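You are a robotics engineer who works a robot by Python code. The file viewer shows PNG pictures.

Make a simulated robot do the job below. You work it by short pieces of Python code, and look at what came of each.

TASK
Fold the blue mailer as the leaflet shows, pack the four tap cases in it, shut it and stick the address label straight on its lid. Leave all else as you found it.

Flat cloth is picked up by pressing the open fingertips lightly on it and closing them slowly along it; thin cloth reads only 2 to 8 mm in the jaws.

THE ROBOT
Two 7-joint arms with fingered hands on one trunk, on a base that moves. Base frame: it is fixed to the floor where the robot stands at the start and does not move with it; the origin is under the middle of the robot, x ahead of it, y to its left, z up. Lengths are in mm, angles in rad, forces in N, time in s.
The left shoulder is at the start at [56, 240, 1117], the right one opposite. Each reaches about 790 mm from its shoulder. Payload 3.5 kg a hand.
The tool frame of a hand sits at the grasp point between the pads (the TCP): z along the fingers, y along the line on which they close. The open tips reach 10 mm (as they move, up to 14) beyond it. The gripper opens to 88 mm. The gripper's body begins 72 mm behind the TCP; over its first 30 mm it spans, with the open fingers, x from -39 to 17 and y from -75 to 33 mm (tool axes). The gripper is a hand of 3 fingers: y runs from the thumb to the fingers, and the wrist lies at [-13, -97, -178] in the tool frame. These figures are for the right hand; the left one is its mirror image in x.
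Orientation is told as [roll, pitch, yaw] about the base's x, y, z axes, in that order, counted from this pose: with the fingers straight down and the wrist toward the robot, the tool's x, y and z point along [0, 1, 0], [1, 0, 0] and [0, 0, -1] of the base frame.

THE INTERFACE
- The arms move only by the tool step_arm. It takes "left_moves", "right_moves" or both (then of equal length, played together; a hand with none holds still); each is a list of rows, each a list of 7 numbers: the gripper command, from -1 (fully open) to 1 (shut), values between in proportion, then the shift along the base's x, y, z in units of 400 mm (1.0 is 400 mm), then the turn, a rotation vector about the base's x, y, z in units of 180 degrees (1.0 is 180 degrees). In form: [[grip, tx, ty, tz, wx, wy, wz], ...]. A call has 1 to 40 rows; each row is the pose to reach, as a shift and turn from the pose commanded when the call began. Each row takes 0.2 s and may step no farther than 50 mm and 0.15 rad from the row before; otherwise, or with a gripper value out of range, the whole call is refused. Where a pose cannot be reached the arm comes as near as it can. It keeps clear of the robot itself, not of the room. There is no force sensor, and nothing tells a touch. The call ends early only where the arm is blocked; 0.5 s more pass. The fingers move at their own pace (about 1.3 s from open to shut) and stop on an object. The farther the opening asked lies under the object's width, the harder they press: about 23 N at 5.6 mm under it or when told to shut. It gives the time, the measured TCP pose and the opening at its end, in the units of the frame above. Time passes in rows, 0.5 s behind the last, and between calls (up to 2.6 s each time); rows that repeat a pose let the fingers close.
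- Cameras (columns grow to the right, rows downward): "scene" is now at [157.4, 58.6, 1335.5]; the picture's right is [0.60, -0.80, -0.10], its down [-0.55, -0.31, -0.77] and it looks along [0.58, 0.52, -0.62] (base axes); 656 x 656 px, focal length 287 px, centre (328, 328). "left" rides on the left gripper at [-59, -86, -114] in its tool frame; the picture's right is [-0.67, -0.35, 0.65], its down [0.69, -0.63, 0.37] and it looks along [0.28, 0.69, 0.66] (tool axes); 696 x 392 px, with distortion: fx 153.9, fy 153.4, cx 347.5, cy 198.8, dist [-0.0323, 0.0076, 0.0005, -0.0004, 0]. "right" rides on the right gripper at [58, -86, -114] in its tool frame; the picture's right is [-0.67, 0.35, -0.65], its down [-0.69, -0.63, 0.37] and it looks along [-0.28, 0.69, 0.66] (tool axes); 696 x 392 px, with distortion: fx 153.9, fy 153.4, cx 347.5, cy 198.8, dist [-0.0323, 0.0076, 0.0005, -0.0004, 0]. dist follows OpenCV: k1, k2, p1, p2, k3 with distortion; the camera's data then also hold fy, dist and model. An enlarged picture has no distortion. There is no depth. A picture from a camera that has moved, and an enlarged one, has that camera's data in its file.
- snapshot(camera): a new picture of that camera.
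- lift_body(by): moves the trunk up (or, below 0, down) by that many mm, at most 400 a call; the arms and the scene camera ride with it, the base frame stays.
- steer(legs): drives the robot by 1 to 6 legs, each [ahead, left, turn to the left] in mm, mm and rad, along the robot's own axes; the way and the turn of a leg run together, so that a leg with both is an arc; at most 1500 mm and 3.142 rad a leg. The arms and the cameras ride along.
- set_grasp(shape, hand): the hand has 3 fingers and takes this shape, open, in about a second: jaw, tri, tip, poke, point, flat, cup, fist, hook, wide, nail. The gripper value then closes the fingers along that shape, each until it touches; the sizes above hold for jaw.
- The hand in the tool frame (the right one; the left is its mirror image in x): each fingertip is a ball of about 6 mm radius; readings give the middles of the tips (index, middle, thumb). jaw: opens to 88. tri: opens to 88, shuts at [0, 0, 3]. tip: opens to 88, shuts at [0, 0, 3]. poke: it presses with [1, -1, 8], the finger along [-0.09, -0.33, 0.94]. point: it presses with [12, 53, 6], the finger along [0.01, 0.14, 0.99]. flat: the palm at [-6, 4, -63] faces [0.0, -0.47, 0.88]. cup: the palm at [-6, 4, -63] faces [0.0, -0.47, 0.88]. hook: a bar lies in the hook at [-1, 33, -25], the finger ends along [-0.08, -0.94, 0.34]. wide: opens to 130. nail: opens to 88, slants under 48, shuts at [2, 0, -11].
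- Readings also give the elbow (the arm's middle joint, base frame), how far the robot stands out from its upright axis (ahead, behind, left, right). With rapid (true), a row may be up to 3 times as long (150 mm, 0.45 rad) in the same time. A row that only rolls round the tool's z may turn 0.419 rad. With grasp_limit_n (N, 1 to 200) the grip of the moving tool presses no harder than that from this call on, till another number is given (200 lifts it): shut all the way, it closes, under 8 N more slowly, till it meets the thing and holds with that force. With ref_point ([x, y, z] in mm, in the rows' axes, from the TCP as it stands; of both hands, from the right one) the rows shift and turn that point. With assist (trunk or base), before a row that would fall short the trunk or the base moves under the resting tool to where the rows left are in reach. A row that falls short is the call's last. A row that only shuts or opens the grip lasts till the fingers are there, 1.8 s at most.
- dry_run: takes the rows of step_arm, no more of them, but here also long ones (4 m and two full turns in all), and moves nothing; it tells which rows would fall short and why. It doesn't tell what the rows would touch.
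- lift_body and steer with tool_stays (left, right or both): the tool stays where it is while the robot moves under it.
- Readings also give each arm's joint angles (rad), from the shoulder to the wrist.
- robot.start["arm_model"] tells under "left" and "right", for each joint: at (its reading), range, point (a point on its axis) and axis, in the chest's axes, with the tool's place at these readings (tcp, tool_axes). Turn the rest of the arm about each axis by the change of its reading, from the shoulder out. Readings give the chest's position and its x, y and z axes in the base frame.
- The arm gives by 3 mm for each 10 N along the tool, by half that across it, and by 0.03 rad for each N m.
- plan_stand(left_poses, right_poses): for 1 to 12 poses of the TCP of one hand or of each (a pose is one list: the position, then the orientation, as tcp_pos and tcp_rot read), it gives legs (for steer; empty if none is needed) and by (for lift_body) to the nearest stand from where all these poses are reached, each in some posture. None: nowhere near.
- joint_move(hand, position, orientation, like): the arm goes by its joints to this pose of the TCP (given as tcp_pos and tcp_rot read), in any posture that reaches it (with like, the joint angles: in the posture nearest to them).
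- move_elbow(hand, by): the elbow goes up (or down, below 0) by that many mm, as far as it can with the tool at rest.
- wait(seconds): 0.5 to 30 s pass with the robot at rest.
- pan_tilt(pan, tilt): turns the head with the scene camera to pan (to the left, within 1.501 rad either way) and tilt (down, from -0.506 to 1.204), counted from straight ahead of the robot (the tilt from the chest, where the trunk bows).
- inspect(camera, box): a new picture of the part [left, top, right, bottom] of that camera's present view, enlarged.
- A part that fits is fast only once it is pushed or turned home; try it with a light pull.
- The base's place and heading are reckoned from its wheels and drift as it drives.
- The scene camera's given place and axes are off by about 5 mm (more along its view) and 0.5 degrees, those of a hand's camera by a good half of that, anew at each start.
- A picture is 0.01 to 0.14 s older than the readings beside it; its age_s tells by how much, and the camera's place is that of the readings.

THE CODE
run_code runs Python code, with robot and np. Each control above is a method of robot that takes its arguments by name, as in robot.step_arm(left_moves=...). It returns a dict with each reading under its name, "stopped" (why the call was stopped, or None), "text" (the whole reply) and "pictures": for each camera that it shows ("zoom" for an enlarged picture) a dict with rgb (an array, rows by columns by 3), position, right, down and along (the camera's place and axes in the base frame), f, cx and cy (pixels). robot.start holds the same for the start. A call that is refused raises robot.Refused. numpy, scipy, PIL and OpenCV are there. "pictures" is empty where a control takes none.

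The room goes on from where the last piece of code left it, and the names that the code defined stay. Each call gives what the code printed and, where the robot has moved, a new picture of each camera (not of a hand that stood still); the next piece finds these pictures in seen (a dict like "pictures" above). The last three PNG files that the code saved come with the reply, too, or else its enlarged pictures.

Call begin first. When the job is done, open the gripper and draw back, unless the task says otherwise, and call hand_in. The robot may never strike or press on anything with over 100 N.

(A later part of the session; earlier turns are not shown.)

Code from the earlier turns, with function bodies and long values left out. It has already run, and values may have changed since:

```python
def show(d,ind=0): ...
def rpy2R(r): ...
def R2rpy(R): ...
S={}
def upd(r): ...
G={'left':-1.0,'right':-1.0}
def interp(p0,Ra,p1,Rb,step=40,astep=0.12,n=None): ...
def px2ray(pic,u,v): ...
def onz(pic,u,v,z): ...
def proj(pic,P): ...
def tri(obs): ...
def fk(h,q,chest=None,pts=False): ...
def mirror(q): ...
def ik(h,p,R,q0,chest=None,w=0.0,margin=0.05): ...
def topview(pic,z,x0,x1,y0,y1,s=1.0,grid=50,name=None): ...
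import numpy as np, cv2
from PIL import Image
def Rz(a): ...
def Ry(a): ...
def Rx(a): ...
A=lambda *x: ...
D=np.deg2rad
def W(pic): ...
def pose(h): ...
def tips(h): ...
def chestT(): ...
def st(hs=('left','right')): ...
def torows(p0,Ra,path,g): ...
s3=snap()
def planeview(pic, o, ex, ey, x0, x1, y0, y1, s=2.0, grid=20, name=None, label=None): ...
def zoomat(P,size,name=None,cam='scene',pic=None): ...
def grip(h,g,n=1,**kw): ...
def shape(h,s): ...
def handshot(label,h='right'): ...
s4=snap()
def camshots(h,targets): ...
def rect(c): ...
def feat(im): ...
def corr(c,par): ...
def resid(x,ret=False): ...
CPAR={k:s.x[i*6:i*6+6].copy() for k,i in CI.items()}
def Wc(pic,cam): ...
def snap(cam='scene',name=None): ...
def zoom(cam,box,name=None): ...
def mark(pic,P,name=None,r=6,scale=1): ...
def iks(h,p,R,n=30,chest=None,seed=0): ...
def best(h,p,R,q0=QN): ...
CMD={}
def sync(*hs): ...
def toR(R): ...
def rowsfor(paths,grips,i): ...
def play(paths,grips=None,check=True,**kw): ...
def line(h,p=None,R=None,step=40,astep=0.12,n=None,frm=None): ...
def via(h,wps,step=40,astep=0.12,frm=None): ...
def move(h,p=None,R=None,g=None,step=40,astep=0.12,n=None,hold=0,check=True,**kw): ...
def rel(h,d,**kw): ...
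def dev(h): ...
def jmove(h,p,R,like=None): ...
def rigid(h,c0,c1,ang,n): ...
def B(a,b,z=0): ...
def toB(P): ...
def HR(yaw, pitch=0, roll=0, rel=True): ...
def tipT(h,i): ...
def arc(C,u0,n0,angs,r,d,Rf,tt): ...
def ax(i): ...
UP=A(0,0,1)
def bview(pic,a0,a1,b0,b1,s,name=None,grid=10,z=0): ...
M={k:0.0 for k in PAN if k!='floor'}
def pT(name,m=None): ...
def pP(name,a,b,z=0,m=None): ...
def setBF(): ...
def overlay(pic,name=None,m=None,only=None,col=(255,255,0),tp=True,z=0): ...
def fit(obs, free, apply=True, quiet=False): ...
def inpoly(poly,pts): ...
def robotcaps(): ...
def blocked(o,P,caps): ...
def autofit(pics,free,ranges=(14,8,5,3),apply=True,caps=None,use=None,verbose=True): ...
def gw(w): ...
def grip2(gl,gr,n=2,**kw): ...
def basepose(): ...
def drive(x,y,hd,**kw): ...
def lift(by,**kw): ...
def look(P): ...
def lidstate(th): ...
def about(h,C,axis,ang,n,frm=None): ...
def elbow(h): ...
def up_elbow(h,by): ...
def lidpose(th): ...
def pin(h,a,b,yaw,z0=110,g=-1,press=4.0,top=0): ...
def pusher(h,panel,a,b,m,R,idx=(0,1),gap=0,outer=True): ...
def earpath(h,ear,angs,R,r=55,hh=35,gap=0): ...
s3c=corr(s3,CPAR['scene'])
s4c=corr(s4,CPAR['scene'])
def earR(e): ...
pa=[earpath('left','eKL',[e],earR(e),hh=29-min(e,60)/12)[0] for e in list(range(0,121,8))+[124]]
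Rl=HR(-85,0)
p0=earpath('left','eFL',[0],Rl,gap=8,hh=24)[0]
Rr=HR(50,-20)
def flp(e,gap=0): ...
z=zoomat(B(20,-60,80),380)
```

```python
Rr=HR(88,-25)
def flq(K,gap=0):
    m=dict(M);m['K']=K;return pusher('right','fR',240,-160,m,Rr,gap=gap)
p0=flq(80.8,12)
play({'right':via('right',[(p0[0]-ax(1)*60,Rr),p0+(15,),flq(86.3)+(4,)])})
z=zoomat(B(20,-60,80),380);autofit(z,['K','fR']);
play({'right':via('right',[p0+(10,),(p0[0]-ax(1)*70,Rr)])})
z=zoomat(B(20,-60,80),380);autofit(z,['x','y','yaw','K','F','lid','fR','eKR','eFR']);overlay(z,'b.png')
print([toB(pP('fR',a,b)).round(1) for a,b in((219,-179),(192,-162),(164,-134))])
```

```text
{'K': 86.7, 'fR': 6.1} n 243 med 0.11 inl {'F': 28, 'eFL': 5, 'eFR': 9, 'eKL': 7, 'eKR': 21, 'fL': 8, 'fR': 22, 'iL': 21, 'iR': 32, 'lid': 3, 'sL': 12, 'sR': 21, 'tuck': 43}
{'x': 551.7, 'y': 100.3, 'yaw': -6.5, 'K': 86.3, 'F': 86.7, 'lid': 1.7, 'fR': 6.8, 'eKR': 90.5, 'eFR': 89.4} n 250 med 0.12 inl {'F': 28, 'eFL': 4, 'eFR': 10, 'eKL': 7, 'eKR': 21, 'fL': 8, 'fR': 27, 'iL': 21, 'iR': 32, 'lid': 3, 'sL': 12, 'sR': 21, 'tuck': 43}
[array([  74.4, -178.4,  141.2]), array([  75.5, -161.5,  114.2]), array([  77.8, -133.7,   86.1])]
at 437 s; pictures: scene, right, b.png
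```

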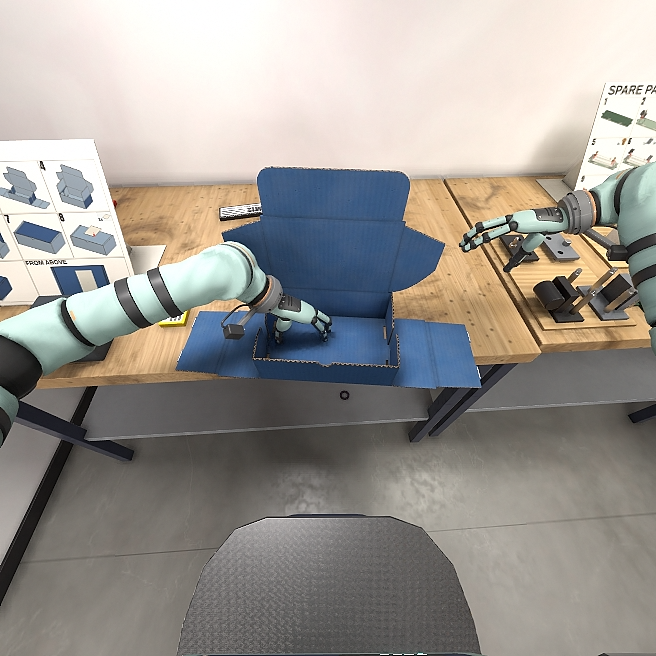

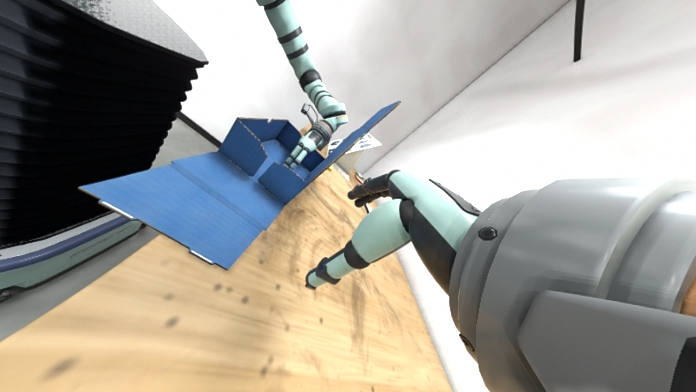

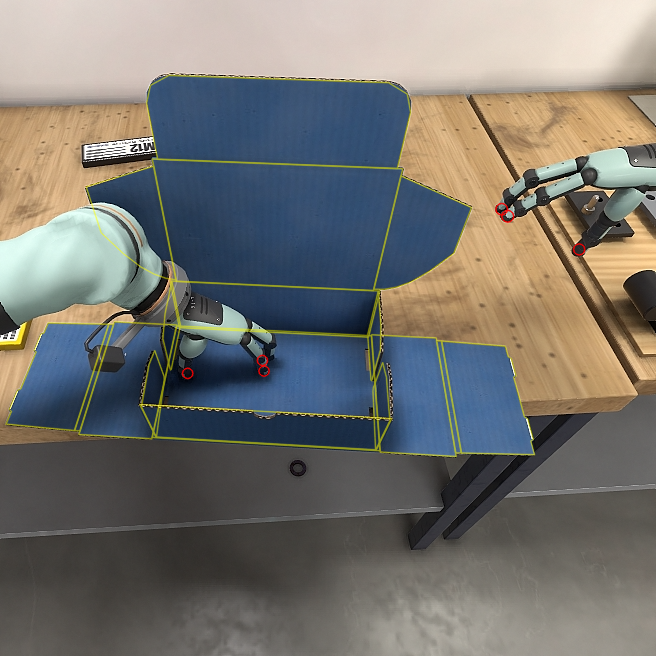

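```python
move('right',B(-35,-345,120),HR(85,-30),g=gw(68))
grip('right',gw(68),2);print(S['right_fingertips'])
def sideA(h,th,gap=0,aa=None):
    sn='R' if h=='right' else 'L';sb=-1 if h=='right' else 1
    m=dict(M);m['s'+sn]=th;m['t'+sn]=m['i'+sn]=0
    R=HR(-sb*87,np.interp(th,[0,60,90],[-50,-45,-38]))
    return pusher(h,'i'+sn,np.interp(th,[20,70],[-38,-25]) if aa is None else aa,sb*262,m,R,gap=gap)
p0=sideA('right',0,gap=20)
play({'right':via('right',[(p0[0]-ax(1)*55+UP*60,p0[1]),(p0[0]-ax(1)*55,p0[1],25),p0+(15,)])});st(['right'])
z=zoomat(B(-30,-230,0),260);overlay(z,'a.png')
play({'right':via('right',[sideA('right',t) for t in range(0,51,5)])})
M['sR']=50
z=zoomat(B(0,-140,50),300);autofit(z,['x','y','yaw','sR','iR'],ranges=(20,12,6,3));overlay(z,'b.png');print(dev('left'),dev('right'))
```

```text
[[5.2, 39.5, 4.0], [-8.5, 40.5, 2.6], [0.2, -40.8, 2.9]]
DRY: ['right hand would fall short: row 3, 4, 5 (row 3: joint 5 at its end (1 is at the shoulder); short by 16.0 mm and 0.052 rad; another posture of the arm reaches the last pose; with assist the robot looks for a place from which the rows are in reach)']
Traceback (most recent call last):
  File "code63", line 10, in <module>
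    play({'right':via('right',[(p0[0]-ax(1)*55+UP*60,p0[1]),(p0[0]-ax(1)*55,p0[1],25),p0+(15,)])});st(['right'])
    ~~~~^^^^^^^^^^^^^^^^^^^^^^^^^^^^^^^^^^^^^^^^^^^^^^^^^^^^^^^^^^^^^^^^^^^^^^^^^^^^^^^^^^^^^^^^^^
  File "code24", line 22, in play
    print('DRY:',[l for l in t.split('\n') if 'fall short' in l]); raise RuntimeError('unreachable')
                                                                   ^^^^^^^^^^^^^^^^^^^^^^^^^^^^^^^^^
RuntimeError: unreachable
at 441 s; pictures: scene, right
```

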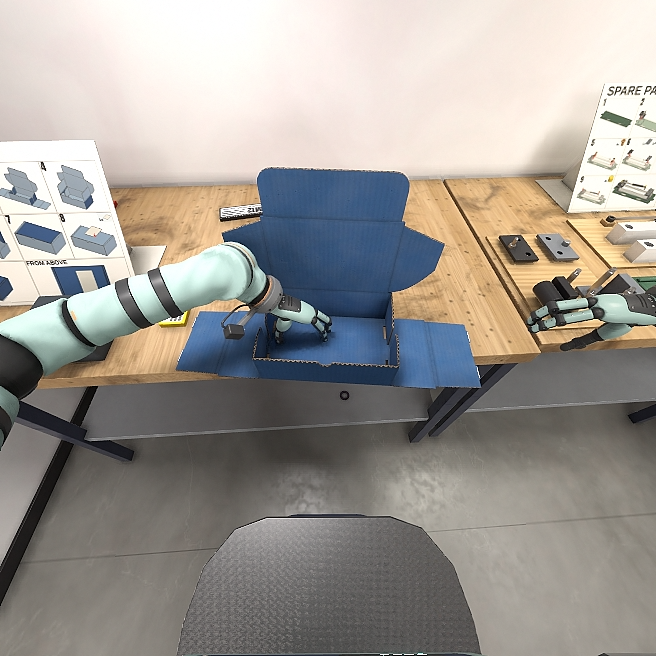

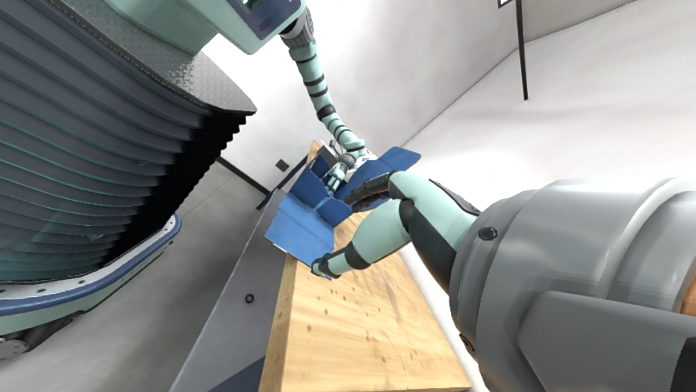

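```python
st(['right'])
up_elbow('right',-120);st(['right'])
def sideA(h,th,gap=0,aa=None):
    sn='R' if h=='right' else 'L';sb=-1 if h=='right' else 1
    m=dict(M);m['s'+sn]=th;m['t'+sn]=m['i'+sn]=0
    R=HR(-sb*np.interp(th,[0,70],[76,87]),np.interp(th,[0,60,90],[-46,-43,-38]))
    return pusher(h,'i'+sn,np.interp(th,[20,70],[-38,-25]) if aa is None else aa,sb*262,m,R,gap=gap)
p0=sideA('right',0,gap=22)
play({'right':via('right',[(p0[0]-ax(1)*55+UP*60,p0[1]),(p0[0]-ax(1)*55,p0[1],25),p0+(15,)])});st(['right'])
z=zoomat(B(-30,-230,0),260);overlay(z,'a.png')
play({'right':via('right',[sideA('right',t) for t in range(0,51,5)])})
M['sR']=50
z=zoomat(B(0,-140,50),300);autofit(z,['x','y','yaw','sR','iR'],ranges=(20,12,6,3));overlay(z,'b.png');print(dev('left'),dev('right'));st(['right'])
```

```text
right [ 478.6 -238.6  942.9] [  0.1 -29.7  78.4] w 69.3 jaw elb [ 181. -382.  968.] q [ 0.27  1.04  0.25  1.67  2.76 -1.87 -0.58]
   tips [[480.8, -202.0, 959.0], [494.2, -204.6, 960.7], [471.5, -271.9, 920.2]]
stopped None t 440.8 base [ 75. 124.] -0.048 chest [ 100.  122. 1118.]
right elbow [ 233. -306.  896.] None (array([0.7, 0.2, 0.2]), array([-0.2,  0. , -0.2]))
right [ 478.7 -238.4  943.2] [  0.  -29.8  78.3] w 69.3 jaw elb [ 233. -306.  896.] q [ 0.44  0.66  0.55  1.68  2.81 -2.5  -0.01]
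   tips [[481.0, -201.8, 959.4], [494.4, -204.4, 961.1], [471.7, -271.6, 920.4]]
stopped None t 441.8 base [ 75. 124.] -0.048 chest [ 100.  122. 1118.]
right [ 471.3 -180.5  766. ] [  0.6 -45.7  68.9] w 69.2 jaw elb [ 186. -199.  822.] q [ 0.28  0.22  0.65  1.47  2.45 -2.33 -0.64]
   tips [[477.4, -150.2, 791.5], [490.5, -155.4, 792.3], [461.6, -205.1, 734.8]]
stopped None t 444.3 base [ 75. 124.] -0.048 chest [ 100.  122. 1118.]
{'x': 551.8, 'y': 100.2, 'yaw': -6.5, 'sR': 44.7, 'iR': 18.9} n 180 med 0.19 inl {'F': 28, 'K': 1, 'eFL': 3, 'eFR': 9, 'eKL': 7, 'eKR': 21, 'fL': 1, 'fR': 27, 'iR': 37, 'lid': 3, 'sL': 1, 'sR': 21, 'tuck': 13}
(array([ 0.1, -1.6,  7. ]), array([-0.6, -0. , -0.1])) (array([-1. ,  2.6,  0. ]), array([-0.1,  0.2, -0.4]))
right [ 487.5 -140.1  899.9] [  0.3 -43.3  76.8] w 69.3 jaw elb [ 214. -235.  844.] q [ 0.36  0.38  0.47  1.8   2.53 -2.18 -0.29]
   tips [[489.6, -108.3, 924.1], [504.9, -111.2, 924.6], [481.0, -167.0, 869.8]]
stopped None t 446.9 base [ 75. 124.] -0.048 chest [ 100.  121. 1118.]
at 447 s; pictures: scene, right, a.png, b.png
```

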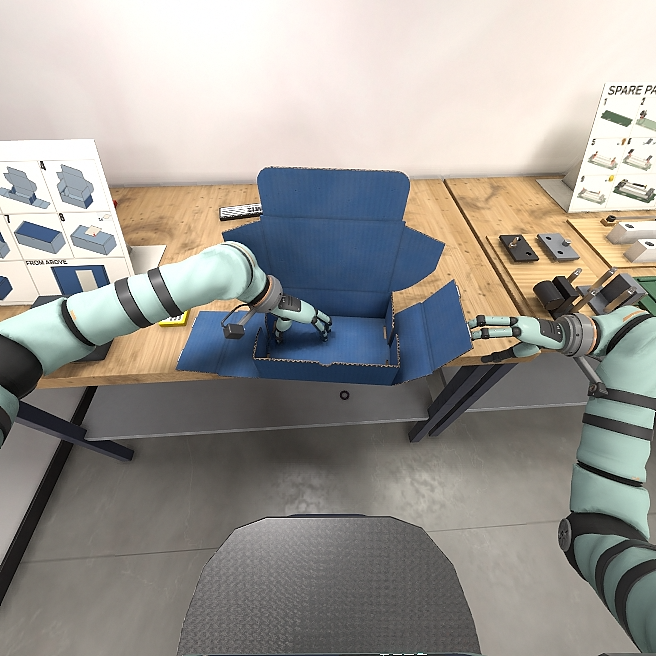

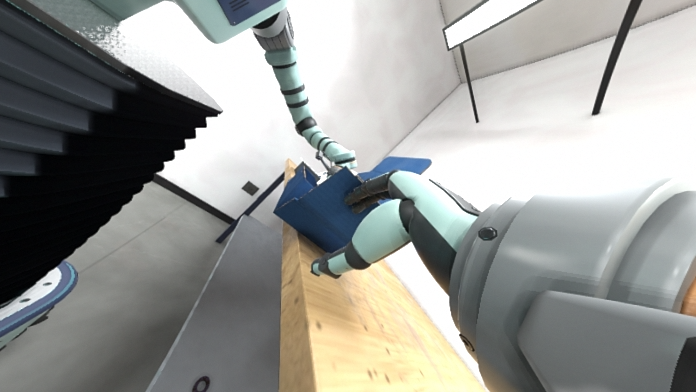

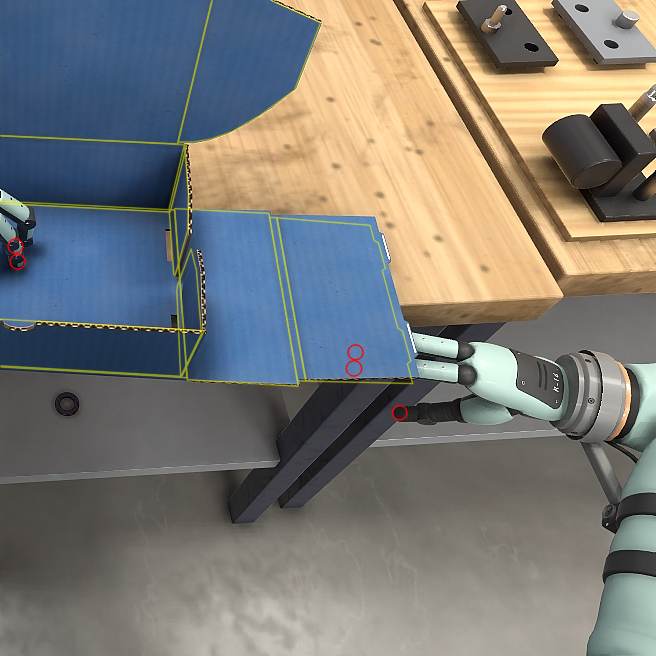

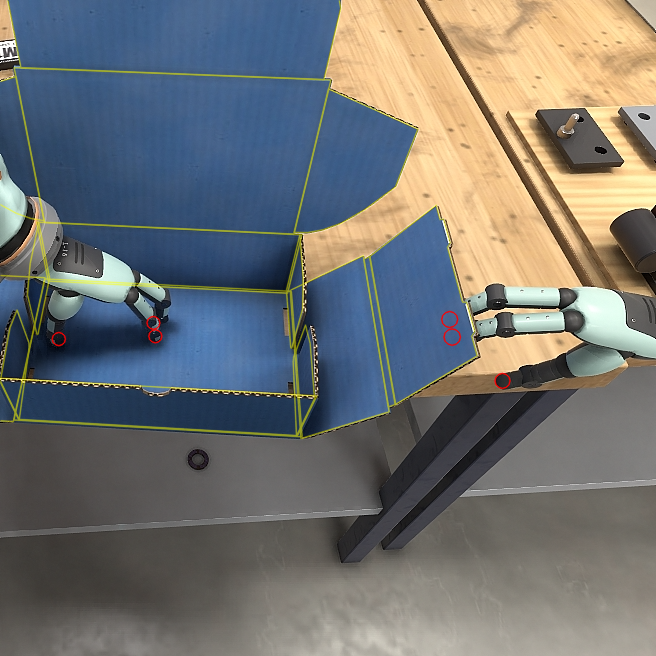

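```python
def sideB(h,th,ph,pit,r=56,aa=-25,gap=0):
    sn='R' if h=='right' else 'L';sb=-1 if h=='right' else 1
    m=dict(M);m['s'+sn]=th;m['t'+sn]=m['i'+sn]=ph/2
    return pusher(h,'i'+sn,aa,sb*(206+r),m,HR(-sb*87,pit),gap=gap)
play({'right':via('right',[sideB('right',t,19+(t-45)/45*6,-43+(t-45)/45*5,aa=np.interp(t,[45,70],[-30,-25])) for t in range(50,91,5)]+[sideB('right',90,32,-38)])})
M.update(sR=89,tR=16,iR=16)
z=zoomat(B(0,-100,80),300);autofit(z,['x','y','yaw','K','F','sR','iR'],ranges=(15,10,6,3));overlay(z,'a.png');print(dev('left'),dev('right'));st(['right'])
z=zoomat(B(-20,-110,80),300,cam='right');overlay(z,'b.png')
z=zoomat(B(-20,-110,80),260,cam='left');overlay(z,'c.png');
```

```text
{'x': 551.5, 'y': 100.4, 'yaw': -6.5, 'K': 86.2, 'F': 86.7, 'sR': 90.3, 'iR': 15.1} n 144 med 0.15 inl {'F': 28, 'eFL': 5, 'eFR': 6, 'eKL': 7, 'fL': 6, 'fR': 27, 'iR': 26, 'lid': 3, 'sL': 6, 'sR': 10, 'tuck': 18}
(array([ 0.1, -1.5,  7. ]), array([-0.6,  0.1, -0.1])) (array([-0.3,  1.2,  0.6]), array([0. , 0.5, 0.1]))
right [507.7 -24.3 937.1] [  0.6 -37.9  80.3] w 67.5 jaw elb [ 260. -184.  847.] q [ 0.52  0.22  0.26  1.96  2.23 -2.1  -0.1 ]
   tips [[507.6, 9.3, 959.2], [523.3, 6.8, 959.1], [502.4, -54.3, 909.7]]
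stopped None t 449.4 base [ 75. 124.] -0.048 chest [ 100.  122. 1118.]
at 449 s; pictures: scene, right, a.png, b.png, c.png
```

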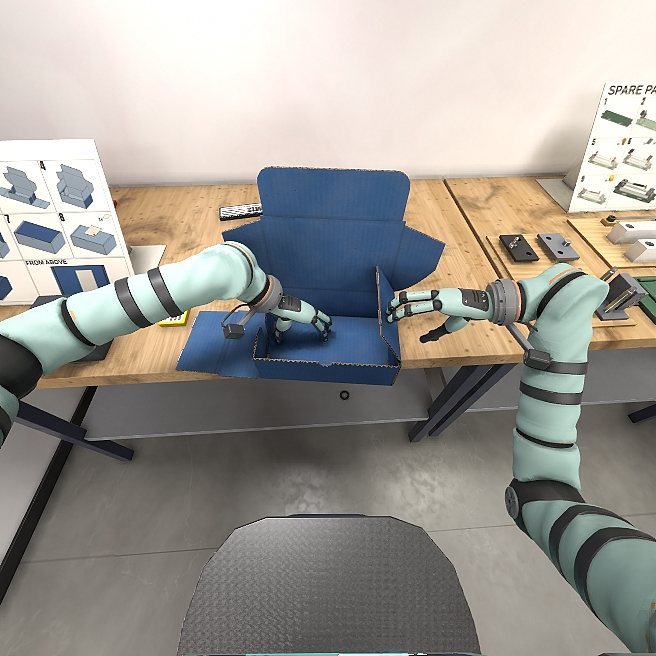

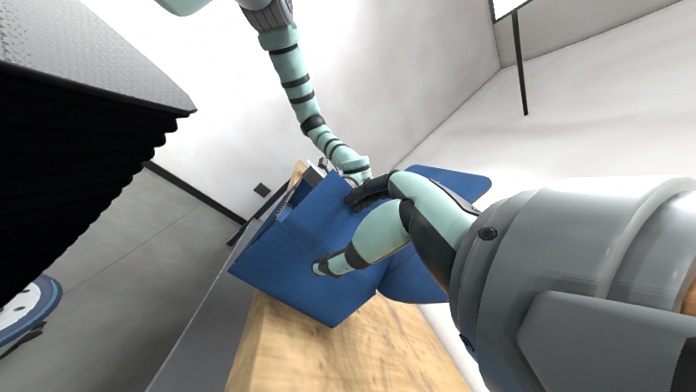

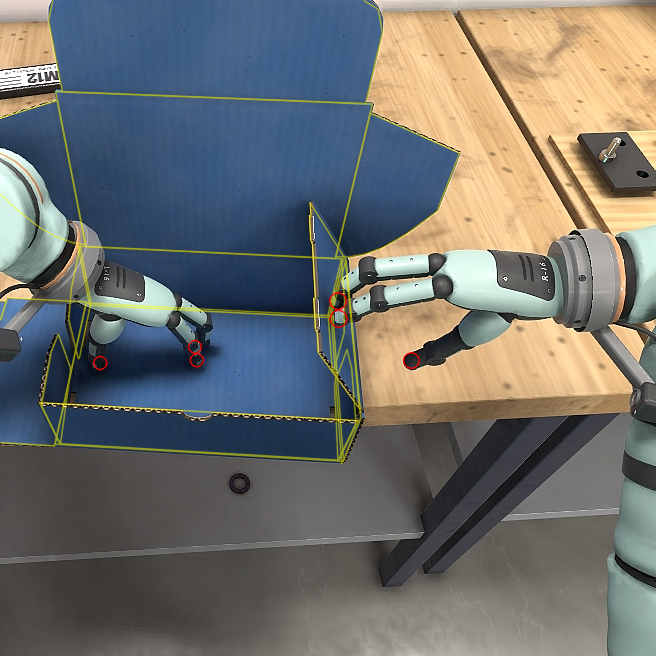

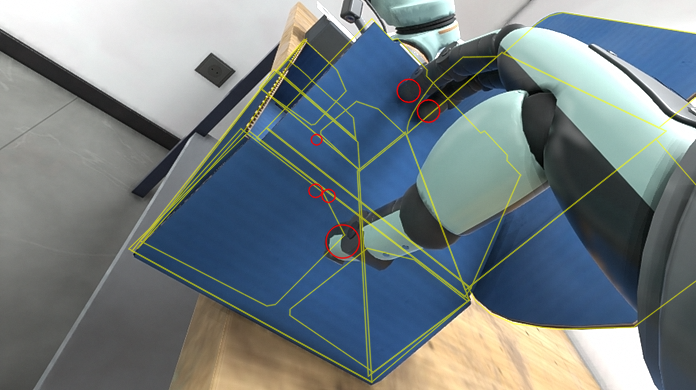

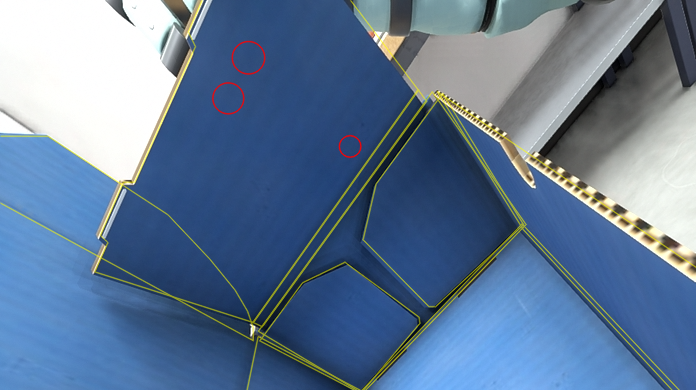

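```python
def rollpose(h,ph,aa=-25,D0=80.):
    sn='R' if h=='right' else 'L';sb=-1 if h=='right' else 1
    m=dict(M);m['s'+sn]=90;m['t'+sn]=m['i'+sn]=ph/2
    r=np.interp(ph,[120,175],[56,44])
    F=toB(pP('i'+sn,aa,sb*(206+r),-2.8-6,m));fs=121-sb*F[1];fz=F[2]
    ts,tz=fs-D0*np.cos(D(38)),fz-D0*np.sin(D(38))
    if ts>-7.4 or ph>90:
        ts=-7.4;tz=min(54,fz+(fs-ts)*np.tan(D(6)))
        if ph<90: tz=max(tz,fz-np.sqrt(max(0,D0**2-(fs-ts)**2)))
    Dd=np.hypot(fs-ts,fz-tz);pit=-np.rad2deg(np.arctan2(fz-tz,fs-ts))
    R=HR(-sb*np.interp(ph,[32,100],[87,90]),pit)
    mid=B(aa-1,sb*(121-(fs+ts)/2),(fz+tz)/2)
    return mid-R@A(0,0,2.8),R,Dd-12,pit,(round(fs),round(fz),round(tz))
def rollrows(h,p0,p1,aa=-25):
    out=[];last=None
    for ph in np.arange(p0,p1+0.01,0.5):
        p,R,w,pit,info=rollpose(h,ph,aa)
        if last is None or (abs(w-last[1])<0.2 and ph-last[0]>=6) or last[1]-w>=3.4:
            out.append((p,R,w,ph,pit,info));last=(ph,w)
    return out
rr=rollrows('right',36,180)
for o in rr: print(o[3],round(o[2],1),round(o[4]),o[5],end=' | ')
def runroll(h,rows):
    path=[];gs=[];cur=CMD[h]
    for o in rows:
        seg=line(h,o[0],o[1],step=15,astep=0.13,frm=cur);cur=seg[-1];path+=seg;gs+=[gw(o[2])]*len(seg)
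    return play({h:path},grips={h:gs})
rows=[o for o in rr if o[3]<=141]
runroll('right',rows);ph=rows[-1][3]
M.update(sR=90,tR=ph/2,iR=ph/2)
z=zoomat(B(0,-100,60),220);overlay(z,'a.png');print(ph,dev('left'),dev('right'),S['right_width'],toB(tips('right')).round())
z=zoomat(B(-20,-110,60),260,cam='left');overlay(z,'c.png',only=['sR','tR','iR','floor']);
```

```text
36.0 68.0 -38 (29, 133, 84) | 42.0 68.0 -38 (34, 130, 81) | 48.0 68.0 -38 (39, 126, 77) | 54.0 68.0 -38 (44, 122, 73) | 60.0 68.0 -38 (48, 117, 68) | 66.0 68.0 -38 (51, 112, 63) | 72.0 68.0 -38 (54, 107, 58) | 78.0 67.8 -36 (57, 101, 54) | 90.0 64.3 -28 (60, 89, 54) | 100.0 60.9 -20 (61, 79, 54) | 109.5 57.3 -13 (60, 69, 54) | 118.0 53.8 -6 (58, 61, 54) | 124.5 50.3 -1 (55, 55, 54) | 130.5 46.6 3 (51, 51, 54) | 136.0 43.1 6 (47, 47, 53) | 141.0 39.4 6 (44, 44, 50) | 146.0 35.7 6 (40, 42, 47) | 150.5 32.2 6 (37, 40, 44) | 155.0 28.6 6 (33, 38, 42) | 159.5 25.0 6 (29, 37, 41) | 164.0 21.4 6 (26, 36, 39) | 168.5 17.8 6 (22, 35, 38) | 173.0 14.3 6 (19, 35, 38) | 177.5 10.8 6 (15, 34, 36) | 141.0 (array([ 0. , -1.2,  7. ]), array([-0.6, -0. , -0.1])) (array([-2. ,  2. , -0.7]), array([-0. ,  0.2, -0.4])) 38.1 [[ -33.  -77.   44.]
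 [ -19.  -76.   43.]
 [ -28. -126.   49.]]
at 454 s; pictures: scene, right, a.png, c.png
```

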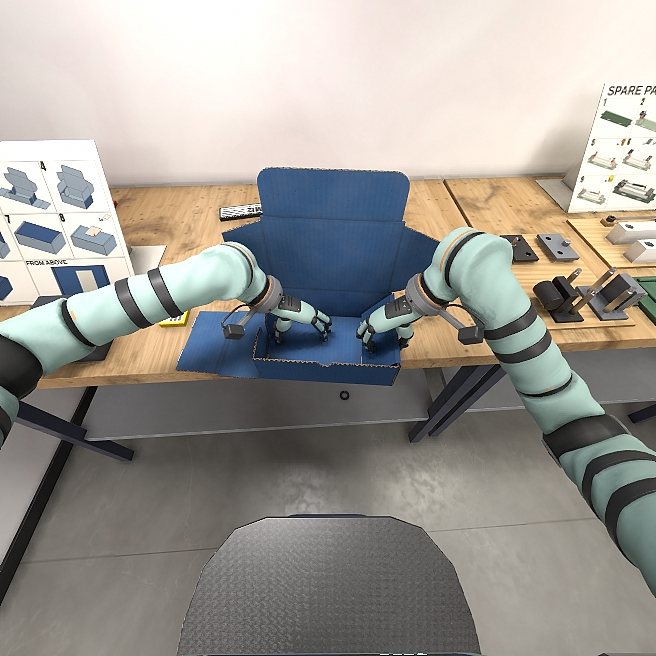

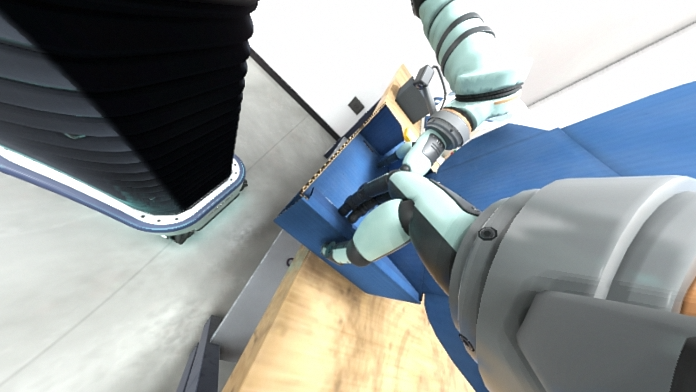

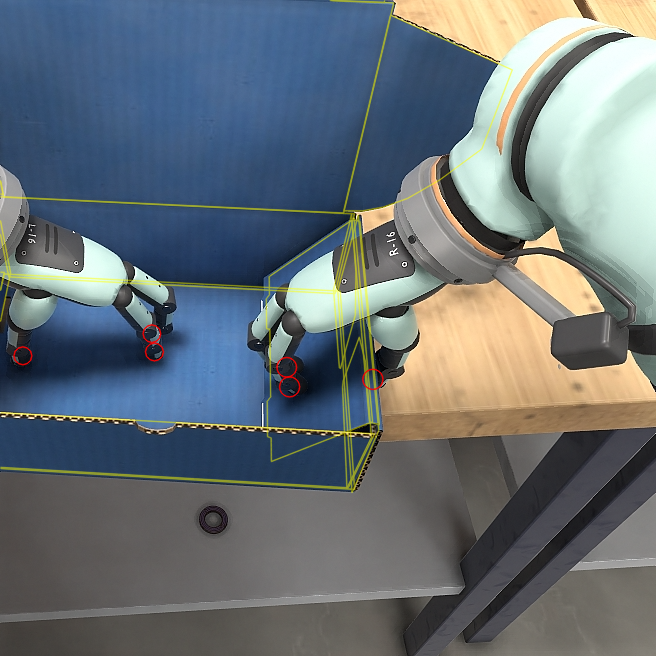

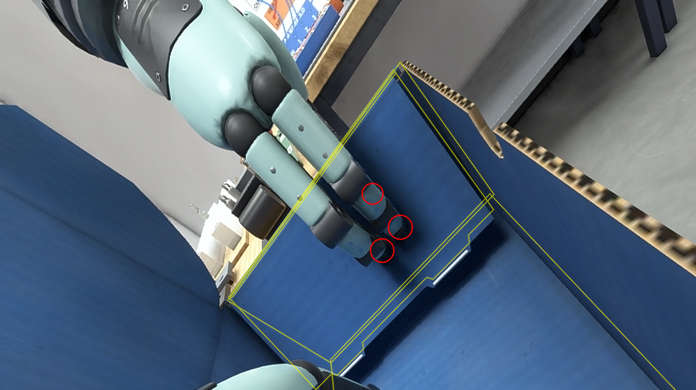

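```python
rows=[o for o in rr if 141<o[3]<=165]
runroll('right',rows);ph=rows[-1][3]
M.update(tR=ph/2,iR=ph/2)
z=zoomat(B(-10,-110,40),220,cam='left');overlay(z,'a.png',only=['sR','tR','iR','floor']);print(ph,dev('left'),dev('right'),S['right_width'],toB(tips('right')).round())
rows=[o for o in rr if 165<o[3]]
runroll('right',rows);ph=rows[-1][3]
M.update(tR=ph/2,iR=ph/2)
z=zoomat(B(-10,-110,40),220,cam='left');overlay(z,'b.png',only=['sR','tR','iR','floor']);print(ph,dev('left'),dev('right'),S['right_width'],toB(tips('right')).round())
z=zoomat(B(0,-105,40),130,'c.png')
```

```text
164.0 (array([ 0. , -1.2,  7. ]), array([-0.6, -0. , -0.1])) (array([-0.9,  0.9,  1.3]), array([-0. ,  0.2, -0.4])) 24.8 [[ -32.  -96.   37.]
 [ -18.  -95.   38.]
 [ -27. -127.   42.]]
177.5 (array([-0.3, -0.9,  6.2]), array([-0.5,  0.1, -0.1])) (array([-0.3,  3.3,  3.4]), array([ 0.2,  0.1, -0.2])) 20.9 [[ -32.  -99.   37.]
 [ -18.  -98.   38.]
 [ -27. -127.   41.]]
at 456 s; pictures: scene, right, a.png, b.png, c.png
```

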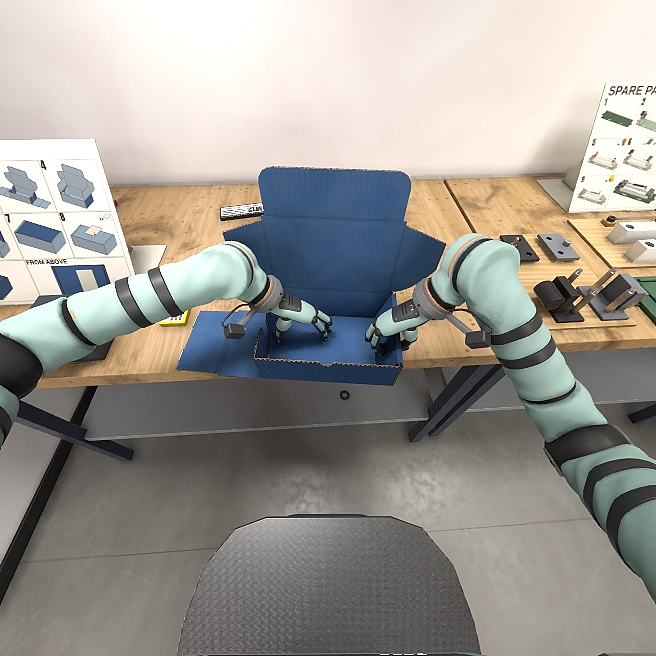

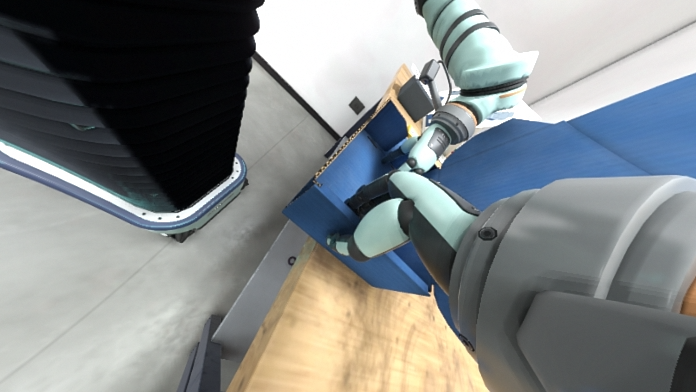

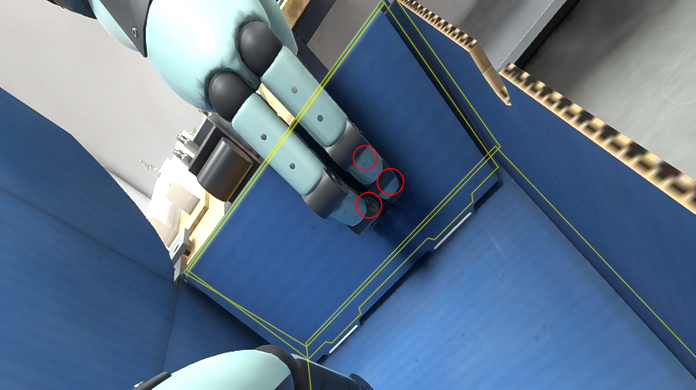

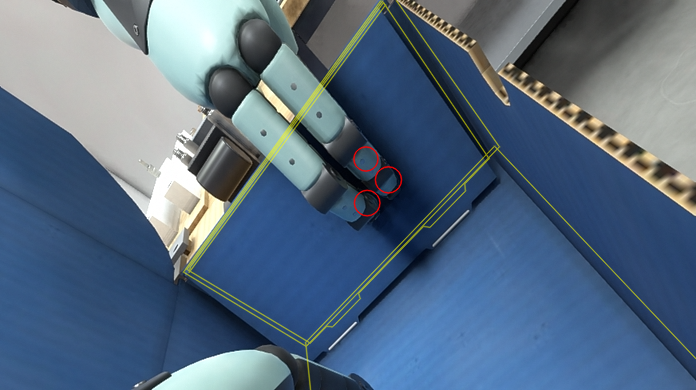

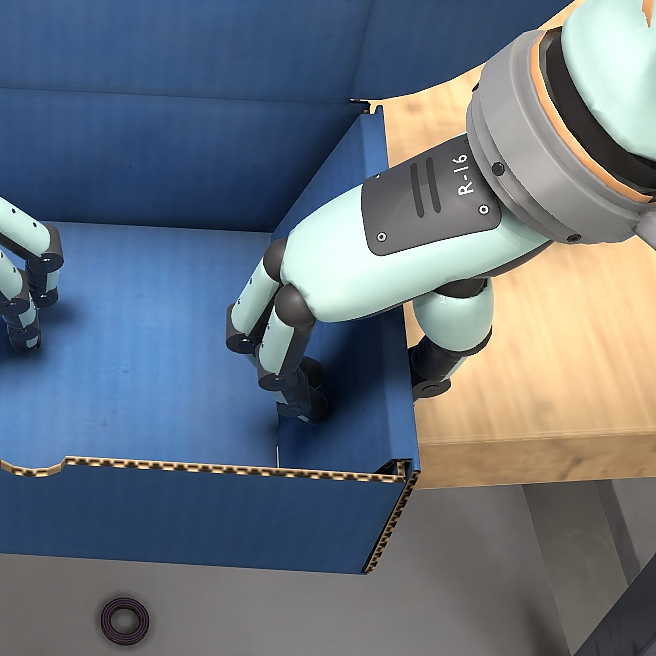

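```python
zc=zoomat(B(0,-105,40),130);zl=zoomat(B(-10,-110,40),220,cam='left');zr=zoomat(B(-50,-115,60),200,cam='right')
M.update(sR=87,tR=95,iR=70)
autofit([zc,zl,zr],['sR','tR','iR','F','K'],ranges=(8,5,3))
overlay(zl,'a.png',only=['sR','tR','iR','floor','F']);overlay(zc,'b.png',only=['sR','tR','iR','floor','F','K'])
z1=zoomat(B(-76,-118,72),35);z2=zoomat(B(76,-118,72),35);z3=zoomat(B(-40,-100,2),50,cam='left');z4=zoomat(B(-76,-118,72),60,cam='right')
Image.fromarray(np.vstack([np.hstack([z1['rgb'],z2['rgb']]),np.hstack([z3['rgb'][:,20:676],z4['rgb'][:,20:676]])])).save('c.png')
```

```text
{'sR': 89.0, 'tR': 88.0, 'iR': 75.3, 'F': 87.3, 'K': 85.4} n 91 med 0.69 inl {'F': 19, 'K': 1, 'eKR': 0, 'fR': 17, 'iR': 9, 'sR': 17}
at 456 s; pictures: a.png, b.png, c.png
```

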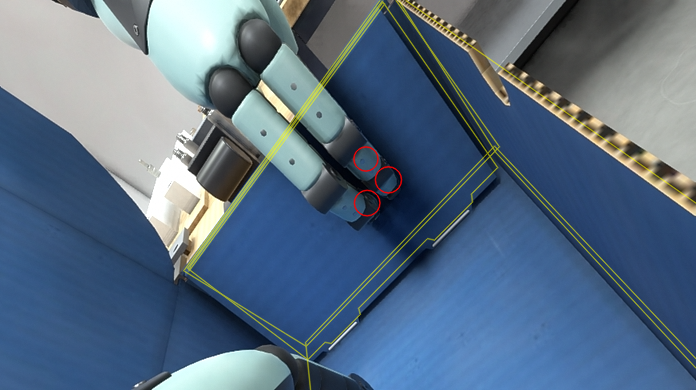

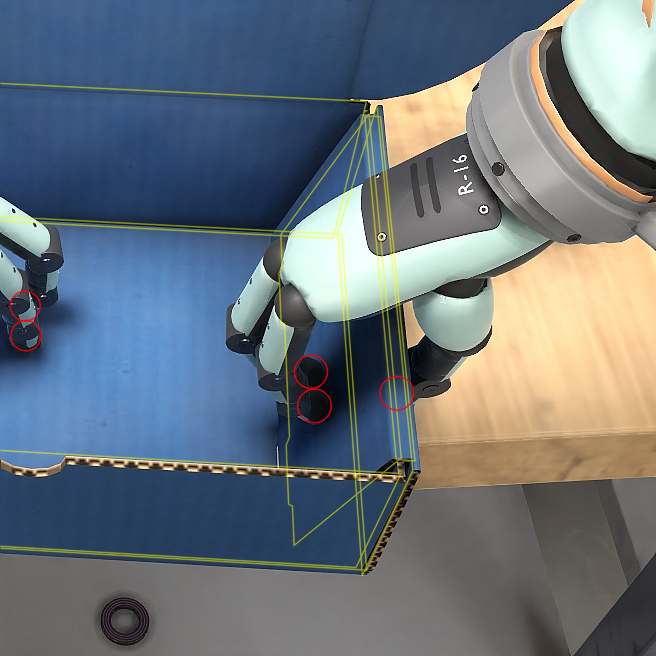

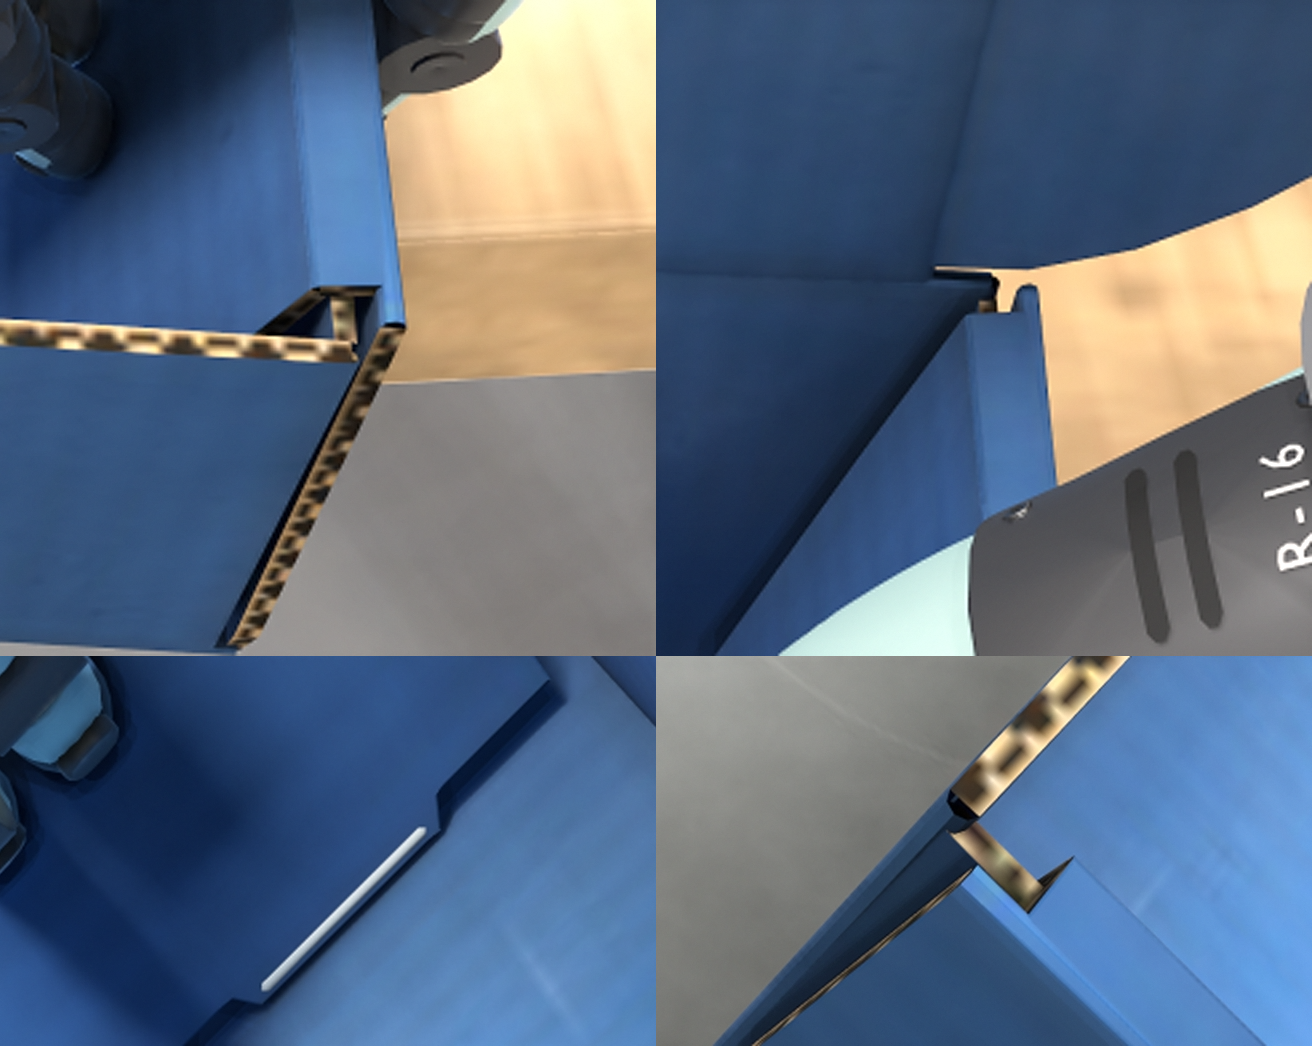

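```python
sync('right')
T=tips('right')[2]
pa=about('right',T,ax(0),16,8)
print(toB(pa[-1][0]+pa[-1][1]@tipT('right',0)).round(),toB(tips('right')[0]).round())
ims=[]
for i in (3,7):
    play({'right':pa[i-3:i+1]},grips={'right':[gw(4)]})
    print(dev('left'),dev('right'),S['right_width'],toB(tips('right')).round().tolist())
    ims.append(zoomat(B(-10,-110,30),200,cam='left')['rgb'])
Image.fromarray(np.vstack(ims)).save('a.png')
z=zoomat(B(0,-105,40),130,'c.png')
```

```text
[-32. -99.  45.] [-32. -99.  37.]
(array([-0.5, -1.1,  6.1]), array([-0.5, -0. , -0.1])) (array([-0.6, -0.8, -1.2]), array([-0.5, -0.1, -0.1])) 18.8 [[-30.0, -99.0, 40.0], [-19.0, -99.0, 41.0], [-27.0, -126.0, 41.0]]
(array([-0.3, -1.5,  6.1]), array([-0.5, -0. , -0.1])) (array([-1. , -1.9, -3.7]), array([-0.7, -0.2, -0.1])) 17.0 [[-30.0, -103.0, 41.0], [-18.0, -103.0, 43.0], [-28.0, -126.0, 39.0]]
at 460 s; pictures: scene, right, a.png, c.png
```

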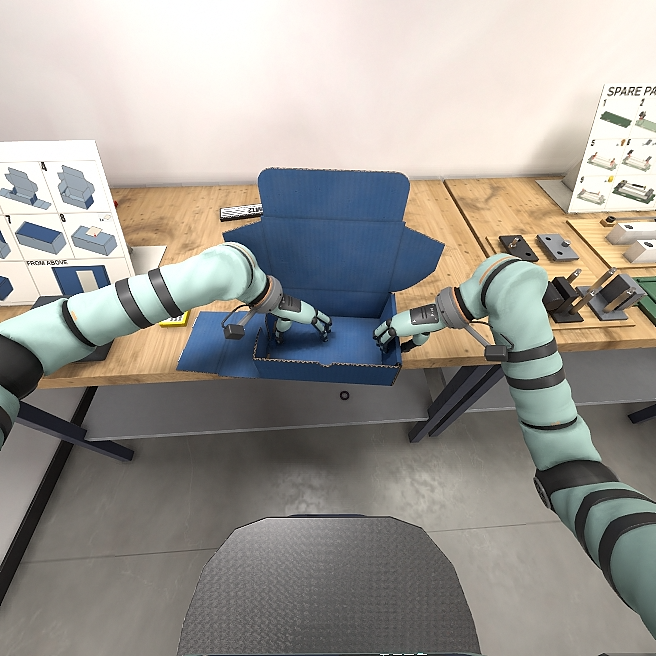

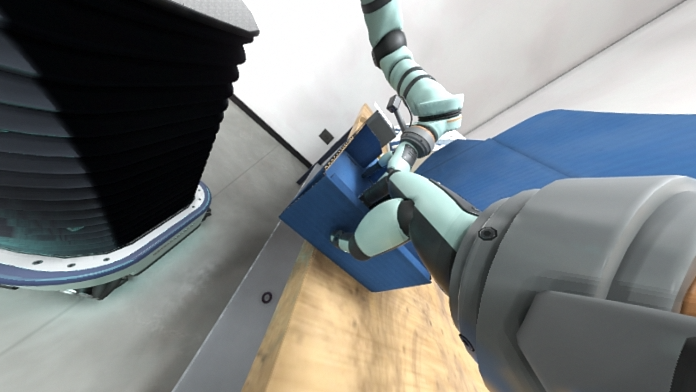

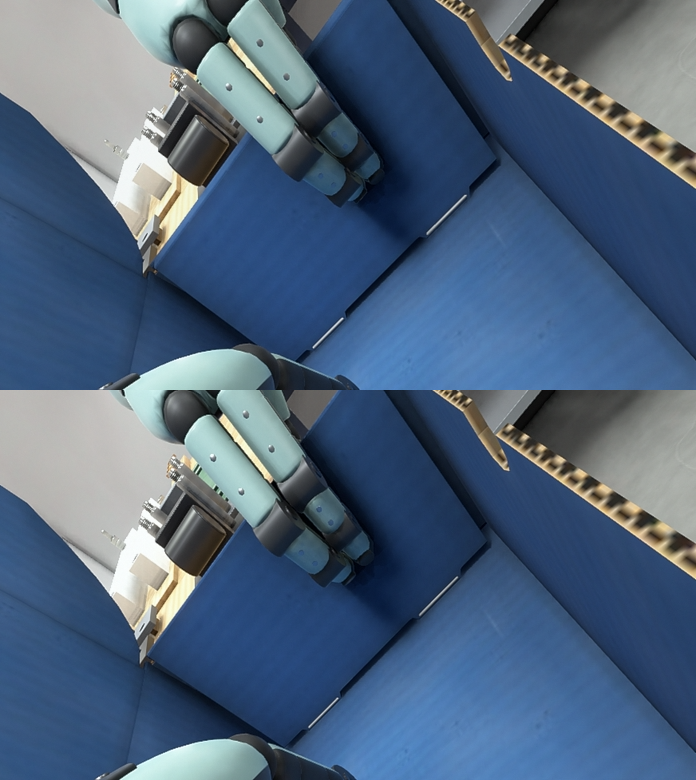

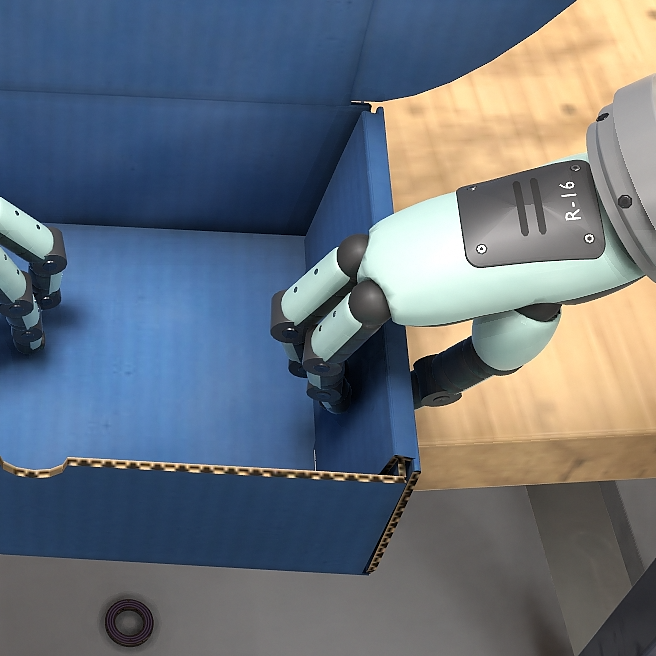

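```python
def pinchpose(h,w,zt,pit,aa=-26):
    sb=-1 if h=='right' else 1;R=HR(-sb*90,pit)
    T=B(aa,sb*(121+6.4),zt);return T-R@A(0,-(w/2+5),2.5),R
sync('right');grip('right',gw(19),1)
p,R=pinchpose('right',18,32,4)
move('right',p,R,step=4,astep=0.05);print(dev('right'),S['right_width'],toB(tips('right')).round().tolist())
grip('right',1,2);sync('right')
T=tips('right')[2]
pa=about('right',T,ax(0),14,8);pa=[(p-UP*0.3*i,R) for i,(p,R) in enumerate(pa)]
ims=[]
for i in (3,7):
    play({'right':pa[i-3:i+1]})
    print(dev('left'),dev('right'),S['right_width'],toB(tips('right')).round().tolist())
    ims.append(zoomat(B(-10,-110,30),200,cam='left')['rgb'])
Image.fromarray(np.vstack(ims)).save('a.png')
z=zoomat(B(0,-105,40),130,'c.png')
```

```text
(array([ 1.4, -0.5,  0.5]), array([ 0.1,  0.1, -0.1])) 19.2 [[-27.0, -105.0, 32.0], [-14.0, -102.0, 32.0], [-24.0, -127.0, 34.0]]
(array([-0.8, -1.5,  7.3]), array([-0.5, -0. , -0.1])) (array([-0.2, -0.3, -0.3]), array([-0.1,  0.3,  0. ])) 3.1 [[-29.0, -109.0, 32.0], [-17.0, -110.0, 31.0], [-24.0, -126.0, 32.0]]
(array([-0.8, -1.6,  7.3]), array([-0.6, -0. , -0.1])) (array([-1.4, -1.2, -0.4]), array([-0.3,  0.4, -0. ])) 2.3 [[-30.0, -111.0, 33.0], [-18.0, -109.0, 33.0], [-25.0, -127.0, 31.0]]
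at 468 s; pictures: scene, right, a.png, c.png
```

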